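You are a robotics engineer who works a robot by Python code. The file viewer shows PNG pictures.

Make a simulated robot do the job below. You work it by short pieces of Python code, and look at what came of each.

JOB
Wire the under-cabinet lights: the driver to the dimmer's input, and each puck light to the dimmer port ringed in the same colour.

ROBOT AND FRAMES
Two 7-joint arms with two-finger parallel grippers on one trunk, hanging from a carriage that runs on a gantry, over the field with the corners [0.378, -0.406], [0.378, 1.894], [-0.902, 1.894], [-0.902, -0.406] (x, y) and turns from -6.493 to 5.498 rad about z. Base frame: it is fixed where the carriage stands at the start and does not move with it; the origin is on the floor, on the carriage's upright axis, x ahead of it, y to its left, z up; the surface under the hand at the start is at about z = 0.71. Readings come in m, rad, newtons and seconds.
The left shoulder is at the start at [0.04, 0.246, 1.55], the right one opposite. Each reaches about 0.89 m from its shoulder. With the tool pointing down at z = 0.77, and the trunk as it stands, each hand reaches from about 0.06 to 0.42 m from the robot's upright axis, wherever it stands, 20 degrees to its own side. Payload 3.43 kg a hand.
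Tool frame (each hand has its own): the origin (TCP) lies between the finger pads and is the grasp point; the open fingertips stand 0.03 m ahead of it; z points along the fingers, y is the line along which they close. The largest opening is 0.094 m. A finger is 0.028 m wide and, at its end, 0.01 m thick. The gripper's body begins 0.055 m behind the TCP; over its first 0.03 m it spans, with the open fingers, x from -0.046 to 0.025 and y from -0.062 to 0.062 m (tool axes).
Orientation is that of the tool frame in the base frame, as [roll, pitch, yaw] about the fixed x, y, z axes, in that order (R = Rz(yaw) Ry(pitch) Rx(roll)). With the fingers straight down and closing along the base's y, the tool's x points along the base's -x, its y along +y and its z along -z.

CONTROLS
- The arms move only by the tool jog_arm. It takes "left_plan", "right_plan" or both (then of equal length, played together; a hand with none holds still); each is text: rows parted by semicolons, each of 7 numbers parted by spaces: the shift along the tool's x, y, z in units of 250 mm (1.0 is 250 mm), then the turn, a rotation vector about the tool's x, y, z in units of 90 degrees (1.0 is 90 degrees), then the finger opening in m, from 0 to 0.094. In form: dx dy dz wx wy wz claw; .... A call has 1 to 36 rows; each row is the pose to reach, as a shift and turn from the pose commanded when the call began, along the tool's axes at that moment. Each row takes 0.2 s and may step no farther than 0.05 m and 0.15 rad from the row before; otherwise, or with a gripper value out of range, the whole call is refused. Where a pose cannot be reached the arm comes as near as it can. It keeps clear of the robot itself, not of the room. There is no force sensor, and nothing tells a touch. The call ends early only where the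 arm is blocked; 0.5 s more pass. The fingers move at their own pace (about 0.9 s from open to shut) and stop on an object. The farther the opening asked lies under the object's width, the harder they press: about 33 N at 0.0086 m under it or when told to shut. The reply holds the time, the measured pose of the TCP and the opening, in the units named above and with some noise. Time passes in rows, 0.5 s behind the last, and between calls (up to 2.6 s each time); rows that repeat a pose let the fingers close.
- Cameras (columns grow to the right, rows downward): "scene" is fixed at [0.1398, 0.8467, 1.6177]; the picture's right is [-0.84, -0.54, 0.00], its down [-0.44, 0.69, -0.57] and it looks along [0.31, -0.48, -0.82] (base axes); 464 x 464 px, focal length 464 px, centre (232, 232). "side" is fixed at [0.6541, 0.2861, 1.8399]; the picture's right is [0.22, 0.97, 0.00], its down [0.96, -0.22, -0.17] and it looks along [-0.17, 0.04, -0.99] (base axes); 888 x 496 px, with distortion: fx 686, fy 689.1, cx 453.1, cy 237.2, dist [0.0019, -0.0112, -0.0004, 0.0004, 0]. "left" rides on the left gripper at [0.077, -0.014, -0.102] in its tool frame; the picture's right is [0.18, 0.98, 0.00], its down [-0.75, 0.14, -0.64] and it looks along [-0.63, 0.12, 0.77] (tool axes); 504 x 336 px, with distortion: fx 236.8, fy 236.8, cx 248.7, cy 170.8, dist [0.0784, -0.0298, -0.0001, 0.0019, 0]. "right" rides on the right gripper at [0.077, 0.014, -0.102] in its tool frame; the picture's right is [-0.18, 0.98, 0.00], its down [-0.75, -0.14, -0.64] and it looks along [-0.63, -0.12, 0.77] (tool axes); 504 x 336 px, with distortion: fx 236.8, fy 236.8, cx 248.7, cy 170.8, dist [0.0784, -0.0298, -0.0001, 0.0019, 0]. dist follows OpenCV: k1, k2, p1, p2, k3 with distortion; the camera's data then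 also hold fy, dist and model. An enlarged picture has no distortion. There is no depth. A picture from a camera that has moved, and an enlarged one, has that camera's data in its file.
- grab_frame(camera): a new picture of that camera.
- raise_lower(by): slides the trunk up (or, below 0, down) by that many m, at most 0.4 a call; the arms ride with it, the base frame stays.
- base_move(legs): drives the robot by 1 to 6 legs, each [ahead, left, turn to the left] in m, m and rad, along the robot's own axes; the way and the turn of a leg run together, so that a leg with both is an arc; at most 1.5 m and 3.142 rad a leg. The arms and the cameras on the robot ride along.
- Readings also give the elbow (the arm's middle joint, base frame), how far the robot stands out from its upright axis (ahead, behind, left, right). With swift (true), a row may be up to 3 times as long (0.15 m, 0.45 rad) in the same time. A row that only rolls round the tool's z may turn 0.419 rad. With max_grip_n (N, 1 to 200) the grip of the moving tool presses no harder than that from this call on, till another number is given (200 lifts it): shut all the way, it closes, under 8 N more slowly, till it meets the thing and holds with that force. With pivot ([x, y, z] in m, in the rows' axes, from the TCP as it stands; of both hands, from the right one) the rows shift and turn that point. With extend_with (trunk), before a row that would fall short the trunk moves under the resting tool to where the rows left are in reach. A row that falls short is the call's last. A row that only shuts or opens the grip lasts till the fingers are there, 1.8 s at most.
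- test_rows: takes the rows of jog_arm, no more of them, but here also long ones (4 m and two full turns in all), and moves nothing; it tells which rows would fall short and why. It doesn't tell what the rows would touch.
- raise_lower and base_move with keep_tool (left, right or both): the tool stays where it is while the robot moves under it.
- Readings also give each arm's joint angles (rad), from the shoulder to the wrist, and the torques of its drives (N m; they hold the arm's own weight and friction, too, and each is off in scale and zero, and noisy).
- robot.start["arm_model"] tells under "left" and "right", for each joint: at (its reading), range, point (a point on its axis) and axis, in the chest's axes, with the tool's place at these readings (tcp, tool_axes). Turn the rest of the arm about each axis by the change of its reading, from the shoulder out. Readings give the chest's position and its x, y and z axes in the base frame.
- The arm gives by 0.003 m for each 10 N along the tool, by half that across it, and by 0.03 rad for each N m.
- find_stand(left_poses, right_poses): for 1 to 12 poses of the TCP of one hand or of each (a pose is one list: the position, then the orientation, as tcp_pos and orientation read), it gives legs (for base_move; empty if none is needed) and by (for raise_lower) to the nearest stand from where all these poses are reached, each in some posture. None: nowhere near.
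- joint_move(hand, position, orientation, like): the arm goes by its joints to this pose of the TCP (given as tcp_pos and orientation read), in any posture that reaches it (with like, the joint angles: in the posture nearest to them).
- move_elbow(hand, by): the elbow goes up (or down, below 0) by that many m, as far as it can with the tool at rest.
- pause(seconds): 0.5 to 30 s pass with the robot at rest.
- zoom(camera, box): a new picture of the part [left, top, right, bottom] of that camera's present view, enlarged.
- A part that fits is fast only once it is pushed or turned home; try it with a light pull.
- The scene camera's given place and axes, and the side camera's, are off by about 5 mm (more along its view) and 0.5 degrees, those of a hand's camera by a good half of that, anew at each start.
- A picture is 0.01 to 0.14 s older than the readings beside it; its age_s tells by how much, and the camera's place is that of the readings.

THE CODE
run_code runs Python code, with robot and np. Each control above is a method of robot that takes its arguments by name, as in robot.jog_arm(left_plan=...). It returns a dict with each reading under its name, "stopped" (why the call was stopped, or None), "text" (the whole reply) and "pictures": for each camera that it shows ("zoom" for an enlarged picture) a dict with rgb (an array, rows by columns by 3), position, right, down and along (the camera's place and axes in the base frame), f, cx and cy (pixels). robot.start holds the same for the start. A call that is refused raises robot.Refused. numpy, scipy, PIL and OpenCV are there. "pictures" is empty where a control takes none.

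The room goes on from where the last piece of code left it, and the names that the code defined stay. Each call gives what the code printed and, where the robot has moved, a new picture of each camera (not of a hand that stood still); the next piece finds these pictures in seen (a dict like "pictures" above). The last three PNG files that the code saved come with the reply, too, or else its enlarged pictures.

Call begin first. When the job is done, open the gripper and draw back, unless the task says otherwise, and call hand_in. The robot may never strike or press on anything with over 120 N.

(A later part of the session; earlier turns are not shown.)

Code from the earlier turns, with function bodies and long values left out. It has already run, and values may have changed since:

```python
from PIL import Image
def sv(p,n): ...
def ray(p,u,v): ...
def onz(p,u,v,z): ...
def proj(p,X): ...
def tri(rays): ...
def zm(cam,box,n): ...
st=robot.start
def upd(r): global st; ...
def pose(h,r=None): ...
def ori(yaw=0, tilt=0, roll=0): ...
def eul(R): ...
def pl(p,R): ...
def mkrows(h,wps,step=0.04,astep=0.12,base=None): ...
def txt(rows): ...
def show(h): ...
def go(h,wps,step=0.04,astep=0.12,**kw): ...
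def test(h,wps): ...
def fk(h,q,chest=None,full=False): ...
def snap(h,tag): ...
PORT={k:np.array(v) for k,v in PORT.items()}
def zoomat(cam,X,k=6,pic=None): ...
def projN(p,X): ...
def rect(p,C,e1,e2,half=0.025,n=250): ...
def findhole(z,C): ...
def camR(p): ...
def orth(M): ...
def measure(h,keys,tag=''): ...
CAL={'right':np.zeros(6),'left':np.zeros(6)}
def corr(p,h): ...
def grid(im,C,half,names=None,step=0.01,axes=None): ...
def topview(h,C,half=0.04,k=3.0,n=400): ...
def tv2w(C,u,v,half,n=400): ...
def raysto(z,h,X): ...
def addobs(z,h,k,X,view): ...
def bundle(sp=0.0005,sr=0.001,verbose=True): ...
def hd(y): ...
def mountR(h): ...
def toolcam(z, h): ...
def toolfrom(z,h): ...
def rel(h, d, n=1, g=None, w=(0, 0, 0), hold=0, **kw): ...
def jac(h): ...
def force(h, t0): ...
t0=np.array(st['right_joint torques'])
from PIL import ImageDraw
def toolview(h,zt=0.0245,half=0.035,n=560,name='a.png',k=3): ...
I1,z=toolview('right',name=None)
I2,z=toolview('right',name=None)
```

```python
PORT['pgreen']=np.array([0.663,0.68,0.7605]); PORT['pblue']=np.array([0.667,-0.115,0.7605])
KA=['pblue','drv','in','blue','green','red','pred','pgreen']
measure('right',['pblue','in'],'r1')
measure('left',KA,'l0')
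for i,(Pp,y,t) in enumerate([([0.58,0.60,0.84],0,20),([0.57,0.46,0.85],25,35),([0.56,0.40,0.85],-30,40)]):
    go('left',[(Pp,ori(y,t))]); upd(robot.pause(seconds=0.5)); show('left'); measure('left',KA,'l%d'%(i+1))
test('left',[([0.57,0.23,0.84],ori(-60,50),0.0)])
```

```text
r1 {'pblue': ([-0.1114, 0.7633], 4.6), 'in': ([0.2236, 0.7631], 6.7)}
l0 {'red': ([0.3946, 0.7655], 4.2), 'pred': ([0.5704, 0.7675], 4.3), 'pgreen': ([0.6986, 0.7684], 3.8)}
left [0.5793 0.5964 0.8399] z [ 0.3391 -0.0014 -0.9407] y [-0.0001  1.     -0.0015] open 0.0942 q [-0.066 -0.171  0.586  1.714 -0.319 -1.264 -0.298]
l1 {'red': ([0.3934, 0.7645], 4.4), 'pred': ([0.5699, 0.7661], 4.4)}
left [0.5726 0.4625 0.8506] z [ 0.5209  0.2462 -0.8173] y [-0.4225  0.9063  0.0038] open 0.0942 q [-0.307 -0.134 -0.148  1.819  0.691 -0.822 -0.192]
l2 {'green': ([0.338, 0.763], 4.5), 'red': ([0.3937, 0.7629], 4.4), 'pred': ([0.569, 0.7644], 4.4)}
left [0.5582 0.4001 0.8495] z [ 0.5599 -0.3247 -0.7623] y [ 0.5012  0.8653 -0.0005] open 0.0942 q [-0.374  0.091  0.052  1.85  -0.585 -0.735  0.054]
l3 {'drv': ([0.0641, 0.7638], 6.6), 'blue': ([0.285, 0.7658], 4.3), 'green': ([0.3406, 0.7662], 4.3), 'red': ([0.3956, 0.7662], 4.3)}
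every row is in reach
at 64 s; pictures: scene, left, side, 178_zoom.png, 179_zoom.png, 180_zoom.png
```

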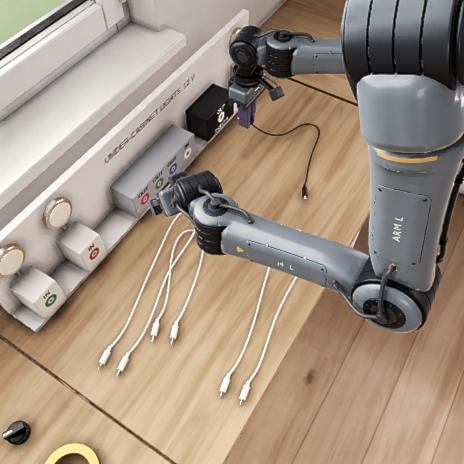

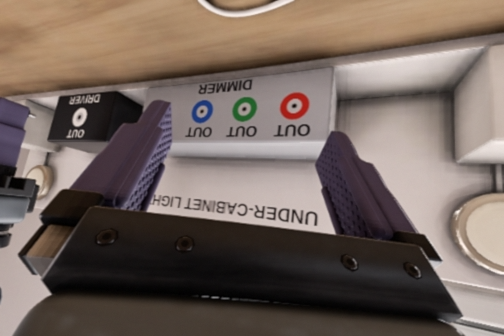

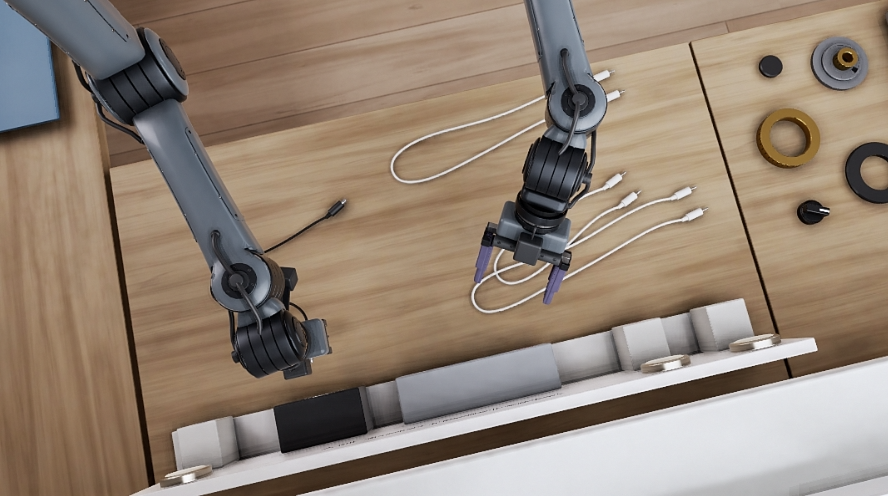

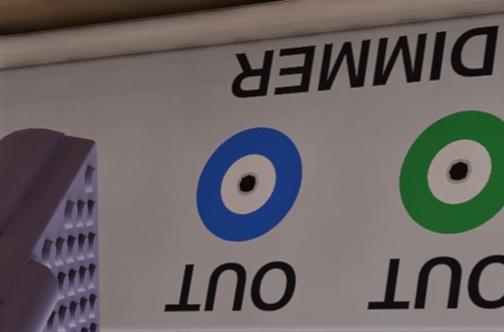

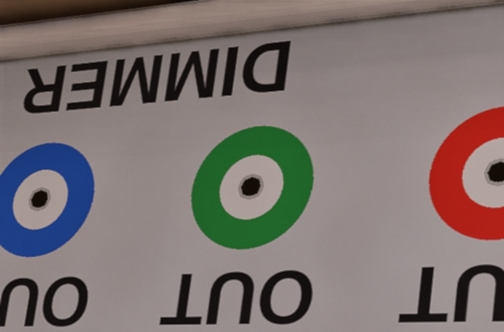

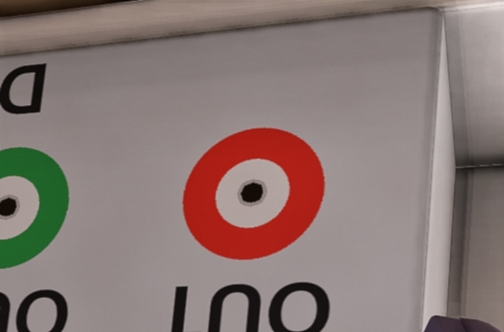

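```python
go('left',[([0.57,0.24,0.84],ori(-60,50),0.0)]); upd(robot.pause(seconds=0.5)); show('left')
go('right',[([0.605,0.069,0.7855],ori(0))],step=0.02); upd(robot.pause(seconds=0.5)); show('right')
measure('left',KA,'l4'); measure('right',['pblue','drv','in'],'r2')
cal,P,e=bundle()
z=zoomat('left',PORT['drv']-[0.03,0,0],3); Image.fromarray(z['rgb'][::-1,::-1]).save('a.png')
z=zoomat('right',PORT['drv'],4); sv(z,'b.png')
```

```text
left [0.5702 0.24   0.8388] z [ 0.3845 -0.6613 -0.6441] y [0.8652 0.5014 0.0017] open 0.0 q [-0.141  0.066 -0.176  1.566 -0.798 -0.564 -0.11 ]
right [0.6036 0.0672 0.7857] z [-0.005  -0.0016 -1.    ] y [-0.0036  1.     -0.0016] open 0.0123 q [ 0.087 -0.037 -0.248  1.351  0.108 -1.449  0.14 ]
l4 {'drv': ([0.0697, 0.7635], 6.6), 'in': ([0.2261, 0.7652], 6.6), 'blue': ([0.2871, 0.7657], 4.4)}
r2 {'pblue': ([-0.1135, 0.763], 4.6)}
cost 45.723041608269156 n 96 res mm rms 0.056460011145858344 max 0.20514255791592698 view rms [0.2862 0.3744 0.43   0.5211 0.376  0.3855]
right [-0.2625 -0.198   2.3966  4.2909 -0.7668  3.7917] sd [0.545  0.9221 0.7245 1.7337 1.607  1.2936]
left [-1.639  -3.7481  2.1254 -1.5811  5.9341 -3.7329] sd [0.5873 1.0668 0.4458 1.3979 1.6197 1.3462]
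K1 [0.3701 0.1425 0.7202] sd [0.4564 0.4626 2.2509]
K2 [0.4042 0.1624 0.7205] sd [0.5053 0.5134 2.258 ]
blue [0.6652 0.2843 0.7614] sd [0.4846 0.4144 1.0147]
drv [0.666  0.0687 0.7611] sd [0.7087 0.7678 1.0388]
green [0.6651 0.3394 0.7614] sd [0.4825 0.4133 1.0268]
in [0.6654 0.2232 0.7614] sd [0.5177 0.4272 1.0061]
pblue [ 0.6569 -0.0993  0.7695] sd [5.5964 7.4259 5.3165]
pgreen [0.6605 0.6979 0.7657] sd [33.5655 14.4283 34.1566]
pred [0.6648 0.5698 0.7614] sd [0.6152 0.5544 1.2069]
red [0.6649 0.3945 0.7615] sd [0.5389 0.4301 1.0493]
at 68 s; pictures: scene, right, left, side, a.png, b.png
```

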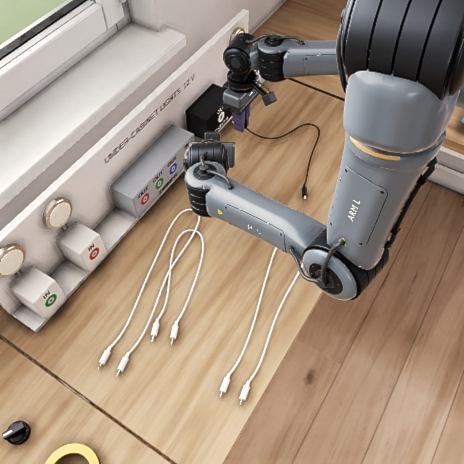

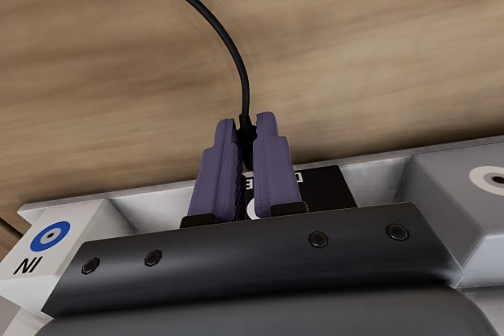

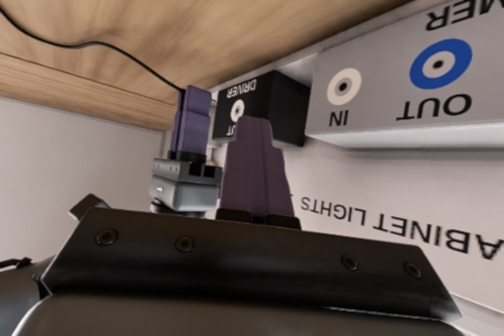

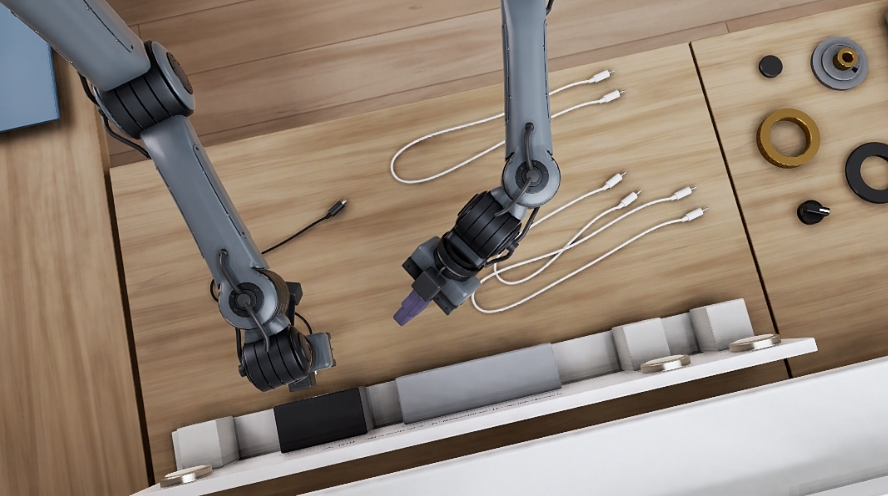

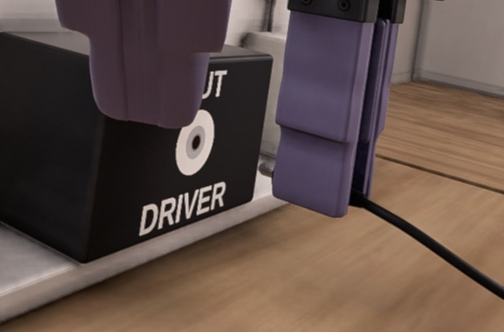

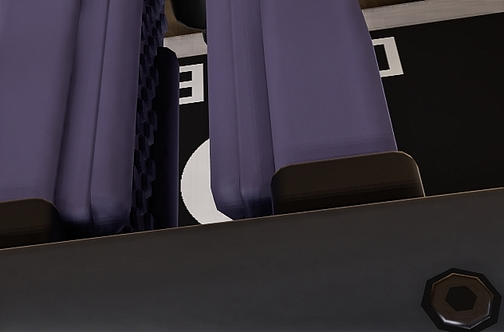

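```python
CAL['left']=cal['left'].copy(); CAL['right']=cal['right'].copy()
for k in ['blue','drv','green','in','pred','red']: PORT[k]=P[k].copy()
PORT['pblue']=np.array([0.6662,-0.113,0.7613]); PORT['pgreen']=np.array([0.6646,0.699,0.7613])
go('left',[([0.617,0.225,0.848],ori(-76,55),0.0)],step=0.02); show('left')
go('right',[([0.630,0.0687,0.786],ori(0))],step=0.01); upd(robot.pause(seconds=0.5)); show('right')
def label(im,half,C0=(0,0),sx=-1):
    I=Image.fromarray(im); D=ImageDraw.Draw(I); n=im.shape[0]; s=n/(2*half)
    for t in np.arange(-int(half*1000)//5*5+5,half*1000,5):
        u=t/1000*s+(n-1)/2
        D.line([(u,0),(u,8)],fill=(0,255,0)); D.line([(0,u),(8,u)],fill=(0,255,0))
    return I
def watch(k,name='a.png',half=0.02,n=480,obsr='left',wk='right'):
    # observer: picture laid on the upright plane through the port's axis, centred on the hole as that camera sees it
    pic=robot.grab_frame(camera=obsr)['pictures'][obsr]
    z=corr(zoomat(obsr,PORT[k]-[0.008,0,0],6,pic),obsr)
    sx=-1 if obsr=='left' else 1
    im1,_=rect(z,PORT[k]-[0.008,0,0],[sx,0,0],[0,0,-1],half,n)
    I1=label(im1,half)
    pic=robot.grab_frame(camera=wk)['pictures'][wk]; p,R=toolfrom(pic,wk)
    z2=corr(zoomat(wk,PORT[k],5,pic),wk)
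    C=PORT[k].copy(); 
    im2,_=rect(z2,C,[0,-1,0],[0,0,-1],half,n); I2=label(im2,half); D=ImageDraw.Draw(I2); s=n/(2*half)
    ax=p+R@np.array([-0.03,0,0.0245]); u=-(ax[1]-C[1])*s+(n-1)/2
    D.line([(u,0),(u,n)],fill=(255,0,0))
    for rr in (0.0075,0.015): D.ellipse([n/2-rr*s,n/2-rr*s,n/2+rr*s,n/2+rr*s],outline=(255,255,0))
    Image.fromarray(np.hstack([I1,I2])).save(name)
    print('tool by cam',p,'axis pt',ax,'port',PORT[k]); return z,z2
z,z2=watch('drv'); Image.fromarray(z['rgb'][::-1,::-1]).save('b.png')
```

```text
left [0.617  0.224  0.8488] z [ 0.1989 -0.7947 -0.5735] y [ 0.9699  0.2434 -0.0009] open 0.0 q [ 0.168  0.099 -0.202  1.229 -1.087 -0.408 -0.134]
right [0.6307 0.0697 0.787 ] z [ 0.005  -0.0056 -1.    ] y [ 0.0026  1.     -0.0056] open 0.0123 q [ 0.162 -0.051 -0.239  1.26   0.106 -1.426  0.141]
tool by cam [0.6309 0.0686 0.7864] axis pt [0.661  0.0684 0.762 ] port [0.666  0.0687 0.7611]
at 70 s; pictures: scene, right, left, side, a.png, b.png
```

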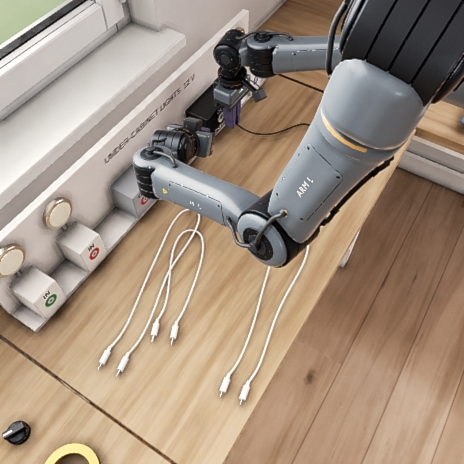

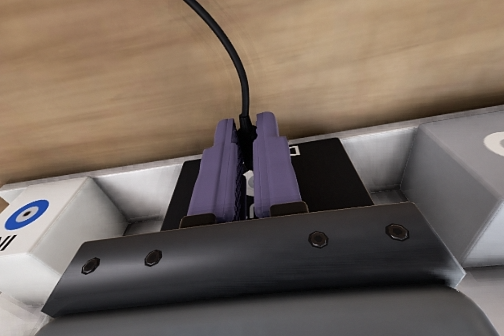

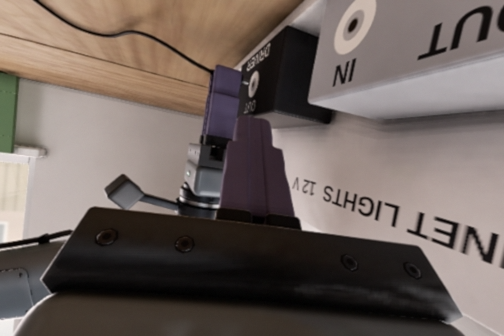

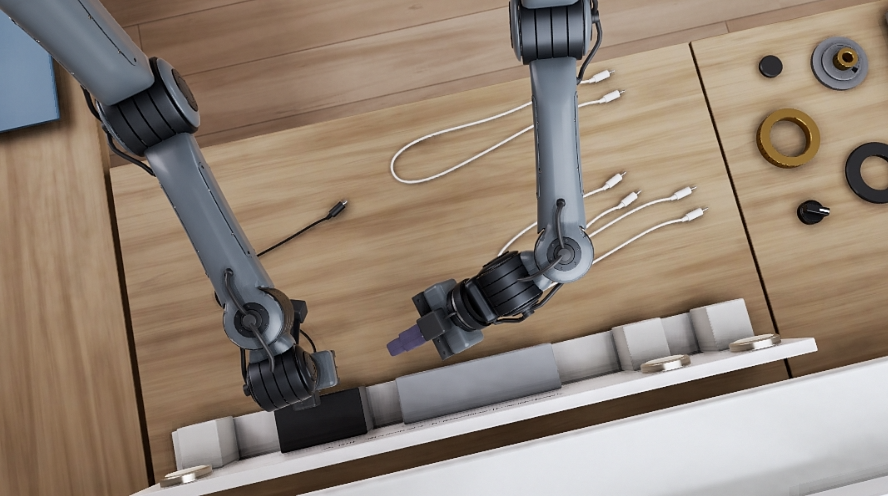

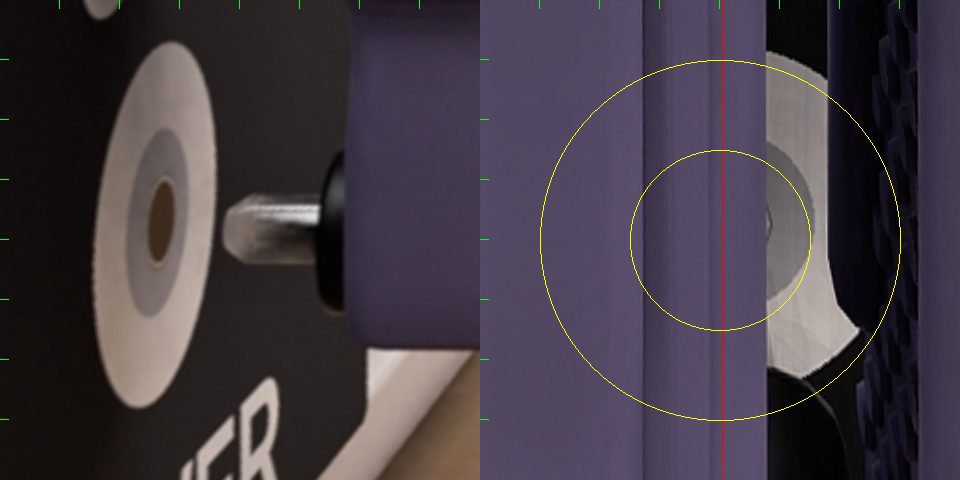

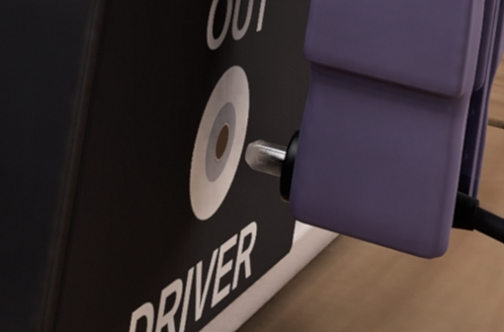

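```python
rel('right',[0.003,0,0.0006],1,hold=1); t0=np.array(st['right_joint torques']); print(pose('right')[0])
for i in range(4):
    rel('right',[0.002,0,0],1,hold=1); f=force('right',t0); print(pose('right')[0],f)
    if f[0]<-20: break
z,z2=watch('drv')
```

```text
[0.6344 0.0698 0.7858]
[0.6353 0.0687 0.7868] [ 0.7416  0.4752 -1.0811]
[0.6376 0.0699 0.7858] [-0.0936  1.087  -0.2637]
[0.6381 0.0702 0.7859] [-3.8061  0.6717 -0.1488]
[0.6397 0.0687 0.7864] [-7.0499  0.5757  2.0012]
tool by cam [0.6394 0.0695 0.7858] axis pt [0.6694 0.0694 0.7613] port [0.666  0.0687 0.7611]
at 73 s; pictures: scene, right, side, a.png
```

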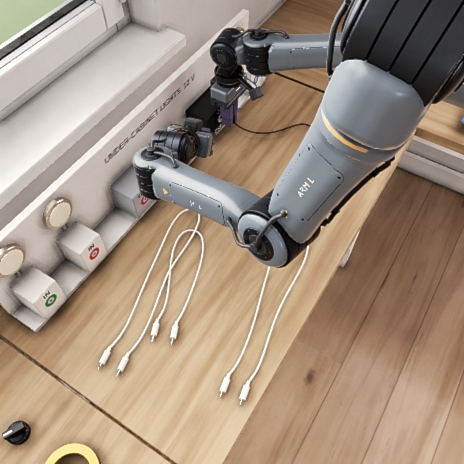

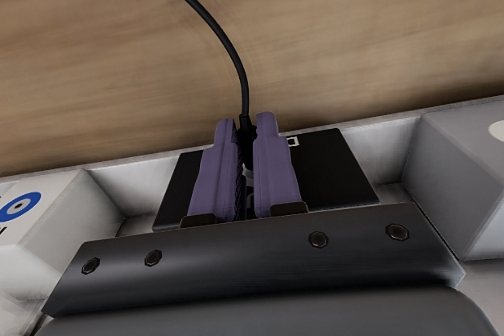

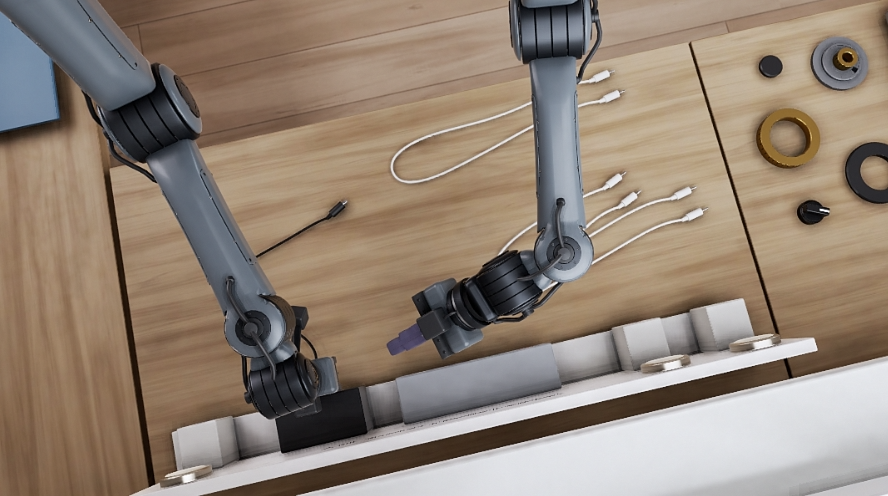

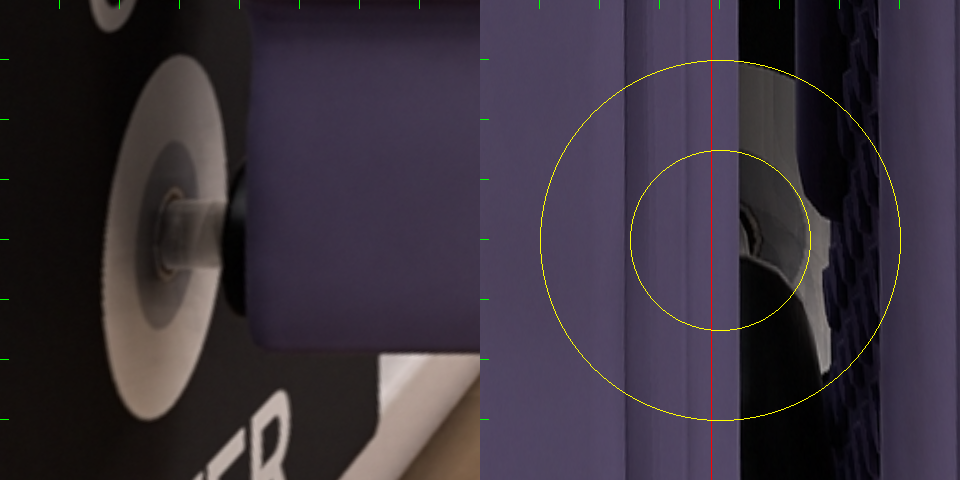

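```python
for i in range(7):
    rel('right',[0.0015,0,0],1,hold=1); f=force('right',t0); print(pose('right')[0],f,st['right_opening'])
    if f[0]<-22: break
z,z2=watch('drv'); Image.fromarray(z['rgb'][::-1,::-1]).save('b.png')
```

```text
[0.6398 0.0694 0.7867] [-8.1609  0.6284  2.2989] 0.0123
[0.6406 0.0693 0.7856] [-10.3737   0.3514   3.5713] 0.0123
[0.6411 0.0698 0.7865] [-13.3544   0.2244   6.0754] 0.0123
[0.6422 0.0688 0.786 ] [-15.2056  -0.2801   6.2266] 0.0123
[0.6443 0.0694 0.7871] [-12.8211   0.2931   7.7264] 0.0123
[0.6467 0.0697 0.7869] [-12.6573   0.649    6.2478] 0.0123
[0.6467 0.0696 0.7869] [-16.7599   0.172    8.8229] 0.0123
tool by cam [0.6451 0.0696 0.787 ] axis pt [0.675  0.0694 0.7624] port [0.666  0.0687 0.7611]
at 77 s; pictures: scene, right, side, a.png, b.png
```

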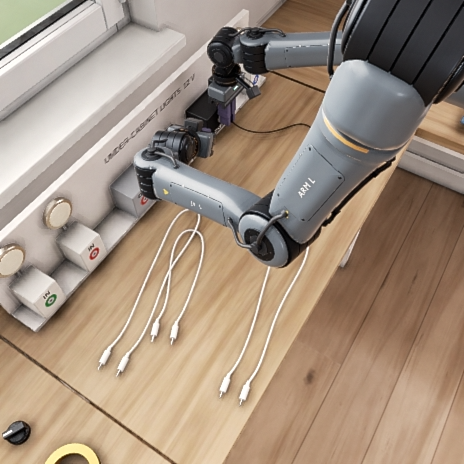

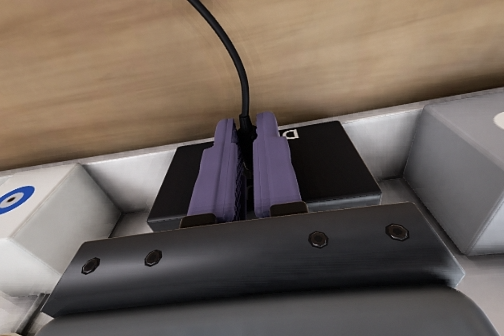

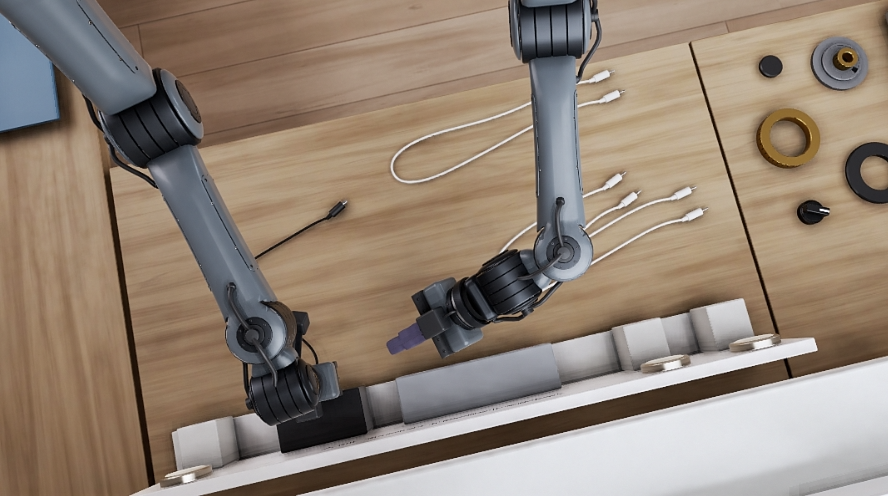

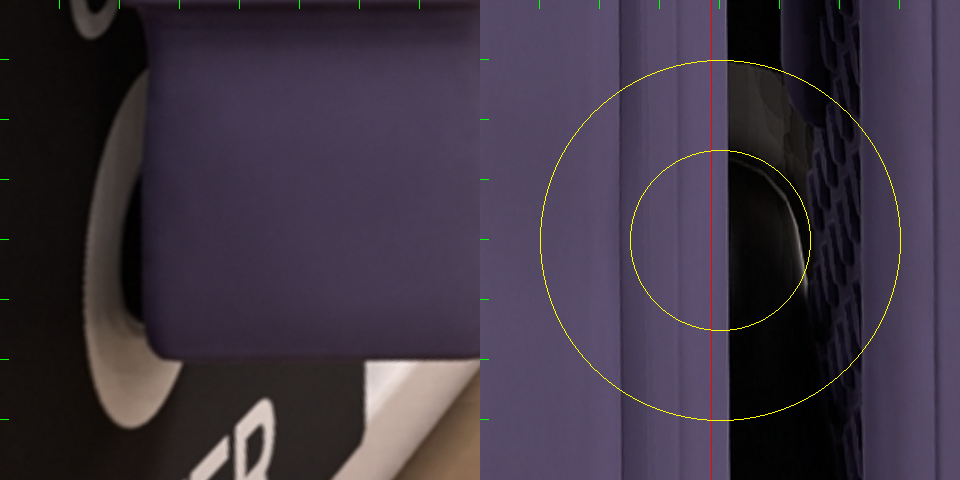

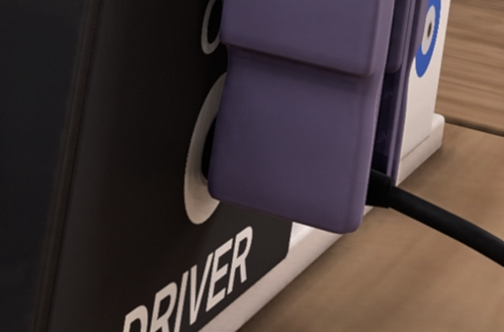

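```python
def gapview(k,half=0.02,n=400,obsr='left'):
    pic=robot.grab_frame(camera=obsr)['pictures'][obsr]
    z=corr(zoomat(obsr,PORT[k]-[0.008,0,0],6,pic),obsr)
    im1,_=rect(z,PORT[k]-[0.008,0,0],[-1 if obsr=='left' else 1,0,0],[0,0,-1],half,n)
    return np.array(label((255*(im1/255.)**0.7).astype(np.uint8),half))
ims=[gapview('drv')]
rel('right',[0.0015,0,0],1,hold=1); print(pose('right')[0],force('right',t0)); ims.append(gapview('drv'))
for i in range(4):
    rel('right',[-0.002,0,0],1,hold=1); f=force('right',t0); print(pose('right')[0],f)
ims.append(gapview('drv'))
Image.fromarray(np.hstack(ims)).save('a.png')
```

```text
[0.6468 0.0696 0.7869] [-23.2478  -0.3895  11.7583]
[0.6468 0.0696 0.7869] [-18.2336   0.3357   9.1114]
[0.6467 0.0696 0.7868] [-10.8635   1.3409   5.7829]
[0.6466 0.0696 0.7868] [-7.6938  0.6545  5.0466]
[0.6465 0.0696 0.7867] [-0.8648  0.912  -1.1212]
at 79 s; pictures: scene, side, a.png
```

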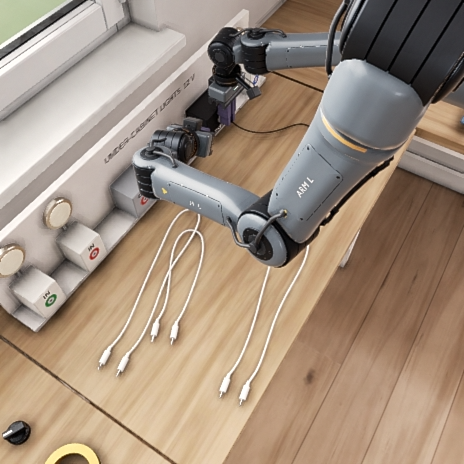

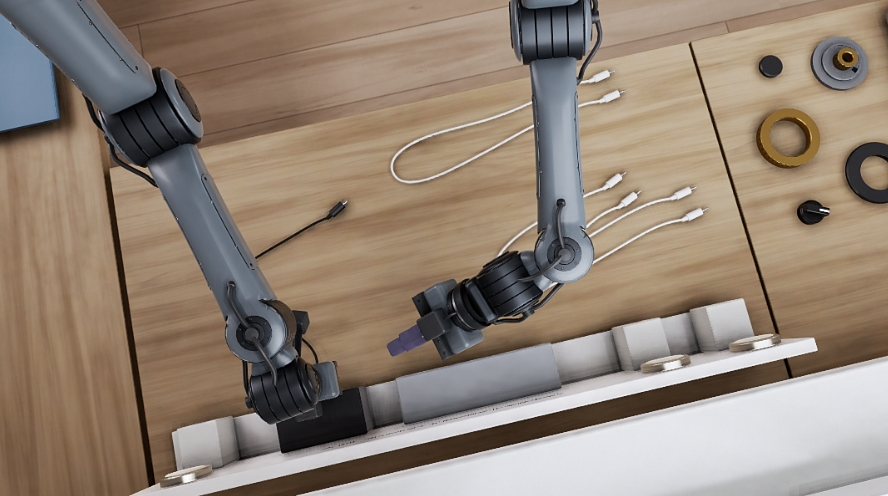

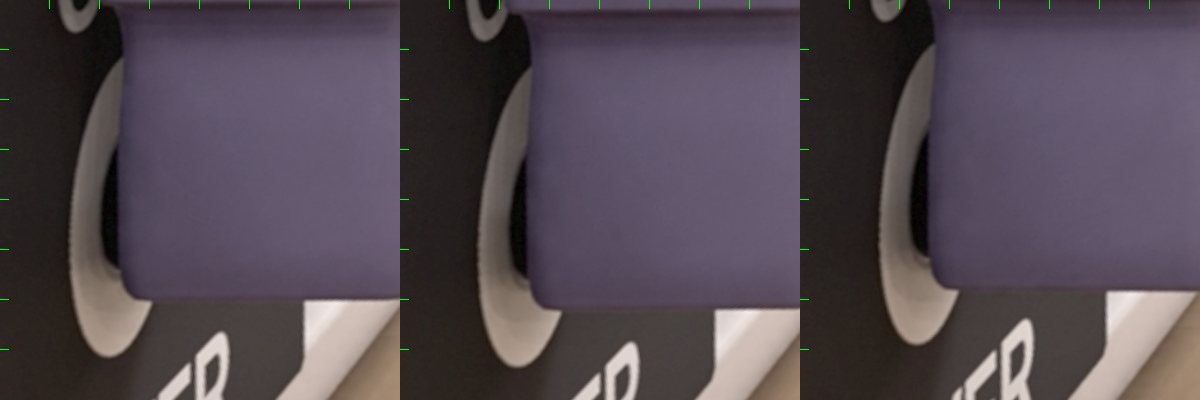

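```python
rel('right',[-0.0015,0,0],1,hold=1); print(pose('right')[0],force('right',t0)); ims=[gapview('drv')]
rel('right',[0.002,0,0],1,hold=1); print(pose('right')[0],force('right',t0))
rel('right',[0,0,0],1,g=0.03,hold=1); print(pose('right')[0],st['right_opening'])
rel('right',[-0.004,0,0.05],4); show('right')
ims.append(gapview('drv'))
Image.fromarray(np.hstack(ims)).save('a.png')
z=zoomat('left',PORT['drv']-[0.015,0,0],5); Image.fromarray(z['rgb'][::-1,::-1]).save('b.png')
```

```text
[0.6464 0.0696 0.7867] [ 4.1276  0.651  -3.8916]
[0.6464 0.0696 0.7867] [ 1.1427  0.9515 -2.0179]
[0.6465 0.0696 0.7867] 0.0302
right [0.6429 0.0693 0.8359] z [ 0.005  -0.0046 -1.    ] y [ 0.0006  1.     -0.0046] open 0.0302 q [ 0.176 -0.04  -0.25   1.388  0.112 -1.564  0.141]
at 82 s; pictures: scene, right, side, a.png, b.png
```

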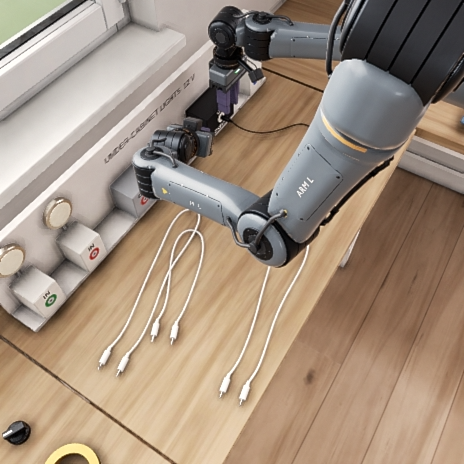

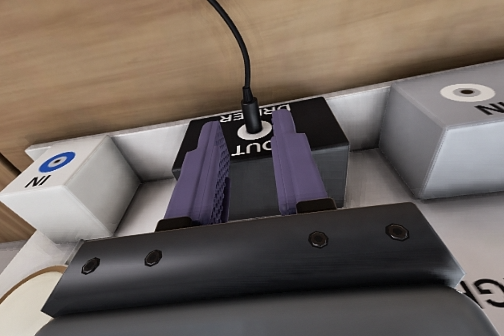

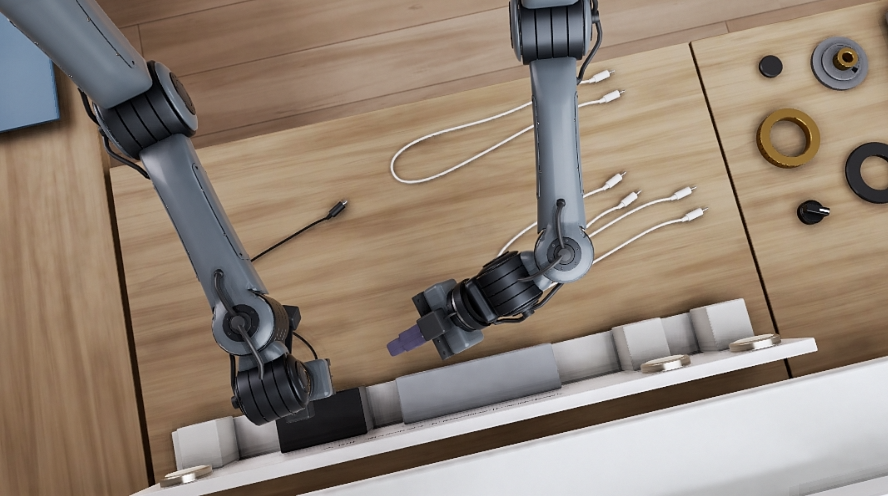

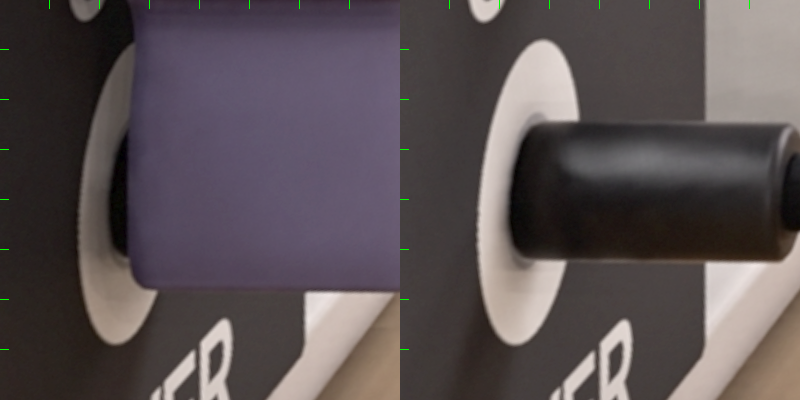

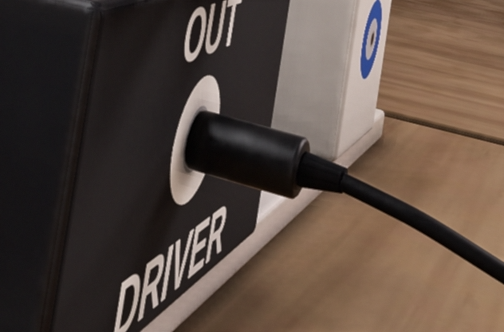

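```python
go('right',[([0.58,0.03,0.86],ori(0),0.032)]); measure('right',['pblue','in'],'r3')
r=upd(robot.base_move(legs=[[0.0,0.155,0]])); print(st['robot x, y, heading'])
G=np.array([0.3698,0.1450,0.7175])-0.008*hd(119)
wp=[([0.46,0.16,0.84],ori(60)),([G[0],G[1],0.81],ori(119)),([G[0],G[1],0.765],ori(119),0.032,0.015)]
r=test('right',wp+[([G[0],G[1],0.742],ori(119))])
if 'every row' in r['text']:
    go('right',wp); upd(robot.pause(seconds=0.5)); show('right')
    I,z=toolview('right',zt=pose('right')[0][2]-0.7175)
```

```text
r3 {'pblue': ([-0.112, 0.7624], 4.6), 'in': ([0.2259, 0.7607], 6.8)}
[0.1602, 0.3694, -0.001]
every row is in reach
right [0.3725 0.1386 0.7646] z [-0.0006  0.0065 -1.    ] y [-0.8753 -0.4836 -0.0026] open 0.0322 q [-0.499  0.337 -0.18   1.847 -0.635 -1.216 -1.147]
at 91 s; pictures: scene, right, left, side, a.png
```

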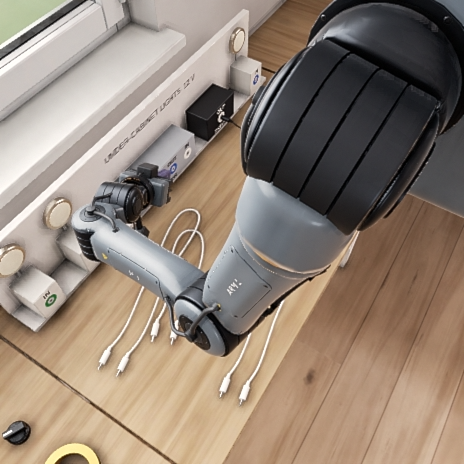

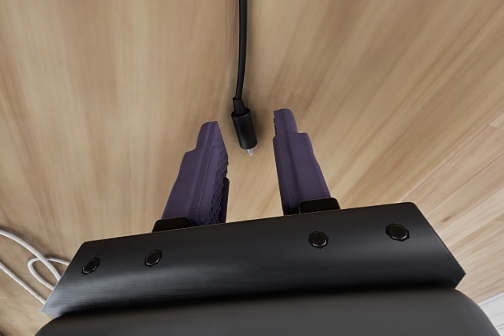

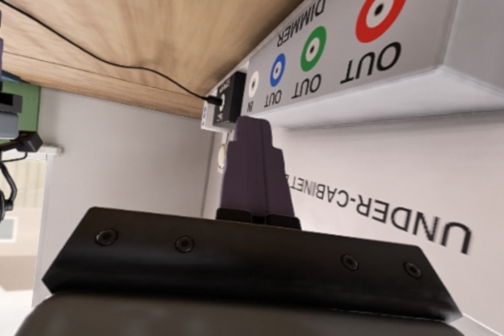

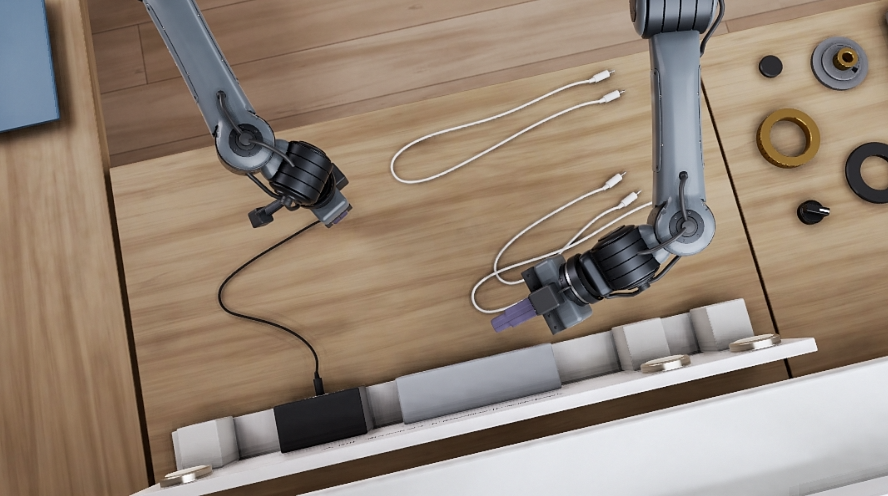

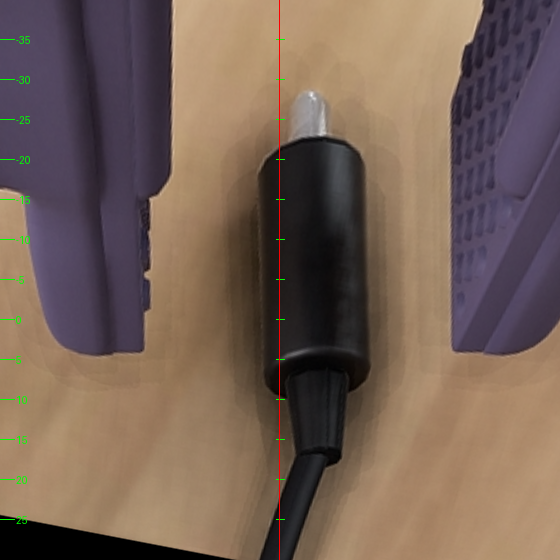

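```python
def align(h,tip,rear,tipx,ztarget,zt,half=0.035,n=560,g=None):
    s=n/(2*half); p,R=pose(h)
    def T(q): return np.array([(q[1]-(n-1)/2)/s-0.005,-(q[0]-(n-1)/2)/s+0.0004,zt])
    a=p+R@T(tip); b=p+R@T(rear); d=a-b; yaw=np.degrees(np.arctan2(d[1],d[0]))
    G=a+tipx*hd(yaw); print('plug tip',a,'yaw',yaw)
    go(h,[([G[0],G[1],p[2]],ori(yaw),g,0.01),([G[0],G[1],ztarget],ori(yaw),g,0.008)]); return G,yaw
def fixz(h,zt):
    for i in range(2):
        z1=pose(h)[0][2]; z2=toolfrom(robot.grab_frame(camera=h)['pictures'][h],h)[0][2]; z3=fk(h,st[h+'_joint angles'])[0][2]
        e=zt-(z1+z2)/2
        print('z',z1,round(z2,4),round(z3,4))
        if abs(e)<0.0006: break
        rel(h,[0,0,e],1,hold=1)
G,yaw=align('right',(310,91),(317.5,372),-0.029,0.744,pose('right')[0][2]-0.7175); fixz('right',0.7422); show('right')
I,z=toolview('right')
```

```text
plug tip [0.3616 0.1656 0.7177] yaw 120.45160458158007
z 0.7451 0.7437 0.7445
z 0.742 0.7413 0.7422
right [0.3772 0.1394 0.742 ] z [-0.0042 -0.0059 -1.    ] y [-0.8624 -0.5062  0.0066] open 0.0322 q [-0.442  0.382 -0.274  1.761 -0.555 -1.173 -1.166]
at 92 s; pictures: scene, right, side, a.png
```

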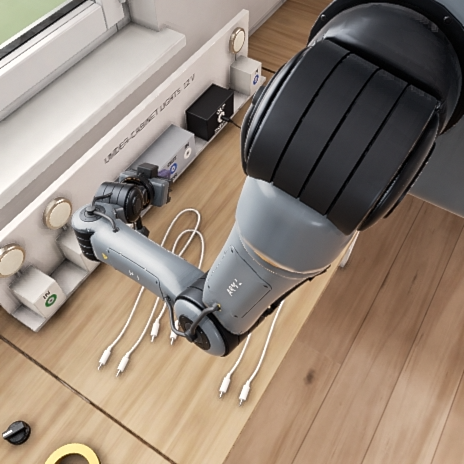

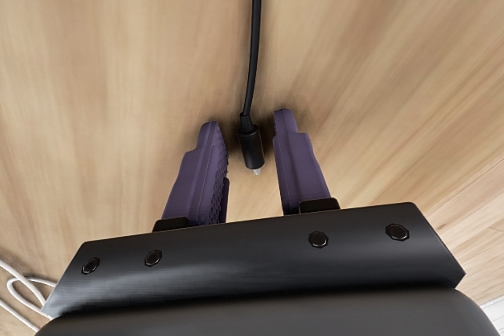

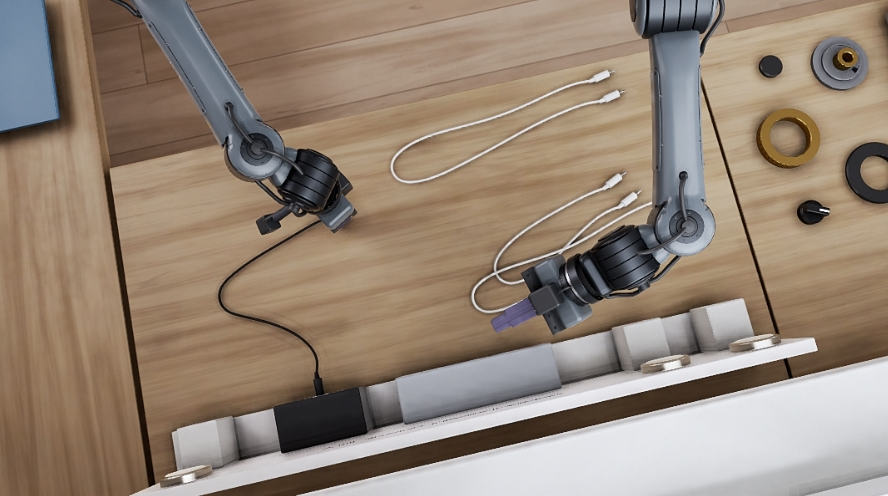

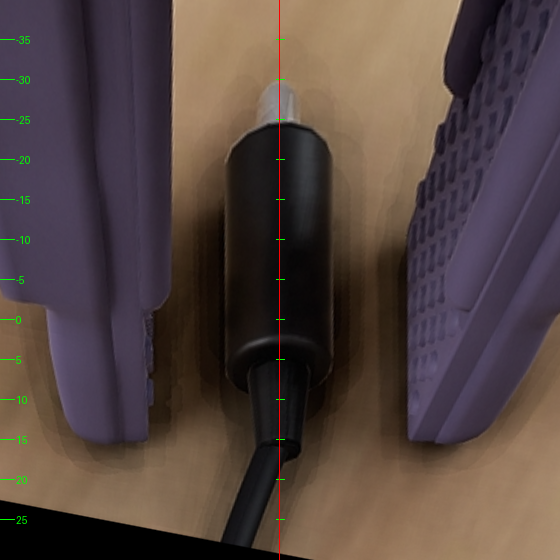

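```python
rel('right',[0,0,0],1,g=0.0,hold=3); print(st['right_opening'])
rel('right',[0,0,0.05],4)
go('right',[([0.42,0.19,0.81],ori(80)),([0.51,0.223,0.81],ori(30)),([0.58,0.223,0.80],ori(0))],step=0.025); show('right')
def prestage(k,tipx,gap=0.005,dz=0.0):
    P_=PORT[k]; go('right',[([P_[0]-tipx-0.02,P_[1],P_[2]+0.0247+dz],ori(0),None,0.015),([P_[0]-tipx-gap,P_[1],P_[2]+0.0247+dz],ori(0),None,0.005)]); upd(robot.pause(seconds=0.5)); show('right')
prestage('in',0.029,0.006)
z,z2=watch('in')
```

```text
0.0122
right [0.5801 0.224  0.7991] z [ 0.004  -0.0006 -1.    ] y [ 0.0016  1.     -0.0006] open 0.0122 q [ 0.009 -0.024 -0.293  1.475  0.253 -1.484  0.038]
right [0.6293 0.2224 0.7874] z [ 0.004  -0.0006 -1.    ] y [-0.0006  1.     -0.0006] open 0.0122 q [ 0.159 -0.07  -0.234  1.26   0.216 -1.421  0.023]
tool by cam [0.6291 0.2227 0.7858] axis pt [0.6592 0.2228 0.7615] port [0.6654 0.2232 0.7614]
at 102 s; pictures: scene, right, side, a.png
```

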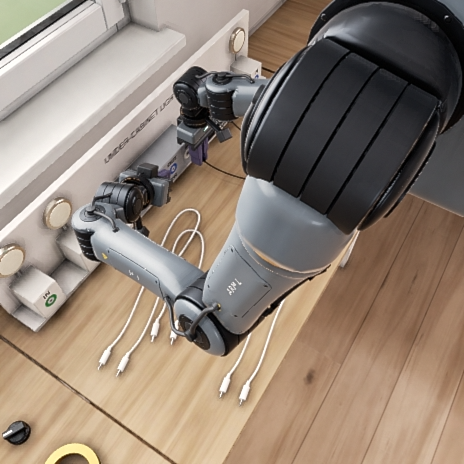

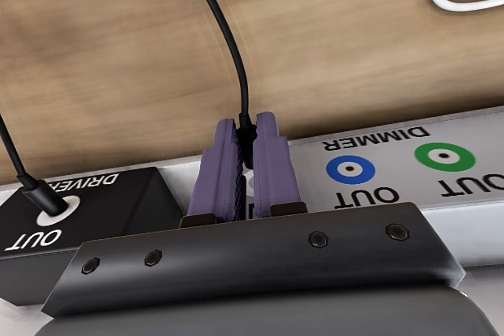

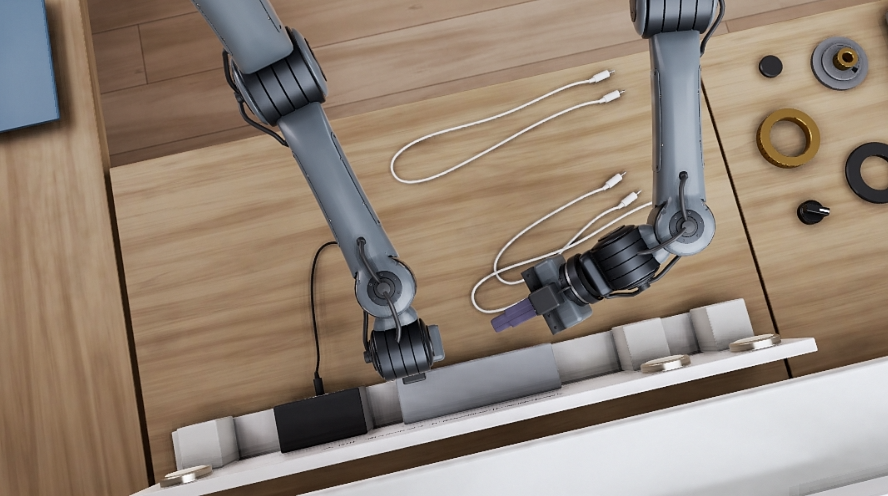

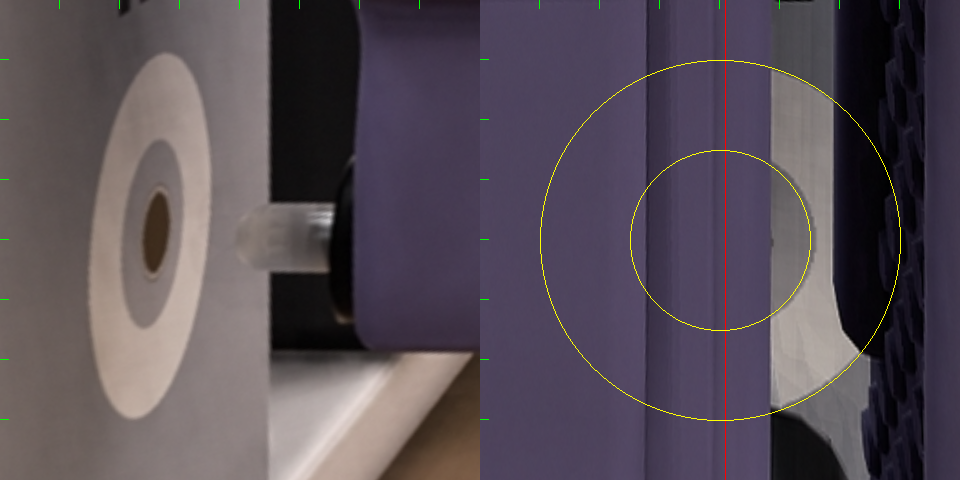

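```python
def push(k,gap,dy=0,dz=0,nmax=15,fmax=22,step=0.0015):
    global t0,adv
    rel('right',[gap-0.002,dy,dz],2,hold=1); t0=np.array(st['right_joint torques']); print(pose('right')[0]); adv=0
    for i in range(nmax):
        rel('right',[step,0,0],1,hold=1); adv+=step; f=force('right',t0); print(round(adv*1000,1),pose('right')[0],np.round(f,1))
        if f[0]<-fmax: break
push('in',0.0065,0,0.0003,nmax=14)
z,z2=watch('in')
```

```text
[0.6325 0.2223 0.7865]
1.5 [0.6361 0.2235 0.7865] [-0.5 -0.1  0.2]
3.0 [0.6374 0.2231 0.7867] [-1.6  0.   0.3]
4.5 [0.6387 0.2233 0.7869] [-4.3  0.4  1.9]
6.0 [0.6393 0.2242 0.7872] [-6.4 -0.3  2. ]
7.5 [0.6397 0.2241 0.7874] [-8.5  0.2  3.1]
9.0 [0.6408 0.223  0.7877] [-8.6  0.1  6. ]
10.5 [0.6412 0.223  0.7878] [-11.6  -0.3   7.6]
12.0 [0.6423 0.2255 0.7871] [-15.1  -0.9   9.7]
13.5 [0.6428 0.2255 0.7871] [-17.8  -1.2  10.4]
15.0 [0.646  0.2239 0.788 ] [-13.9  -0.5   7.8]
16.5 [0.6465 0.2239 0.788 ] [-15.1   0.3   7.9]
18.0 [0.6468 0.2228 0.7865] [-20.2   0.5  11.1]
19.5 [0.6469 0.2228 0.7865] [-24.8   0.1  13.7]
tool by cam [0.646  0.2241 0.7862] axis pt [0.6756 0.2242 0.7612] port [0.6654 0.2232 0.7614]
at 109 s; pictures: scene, right, left, side, a.png
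```

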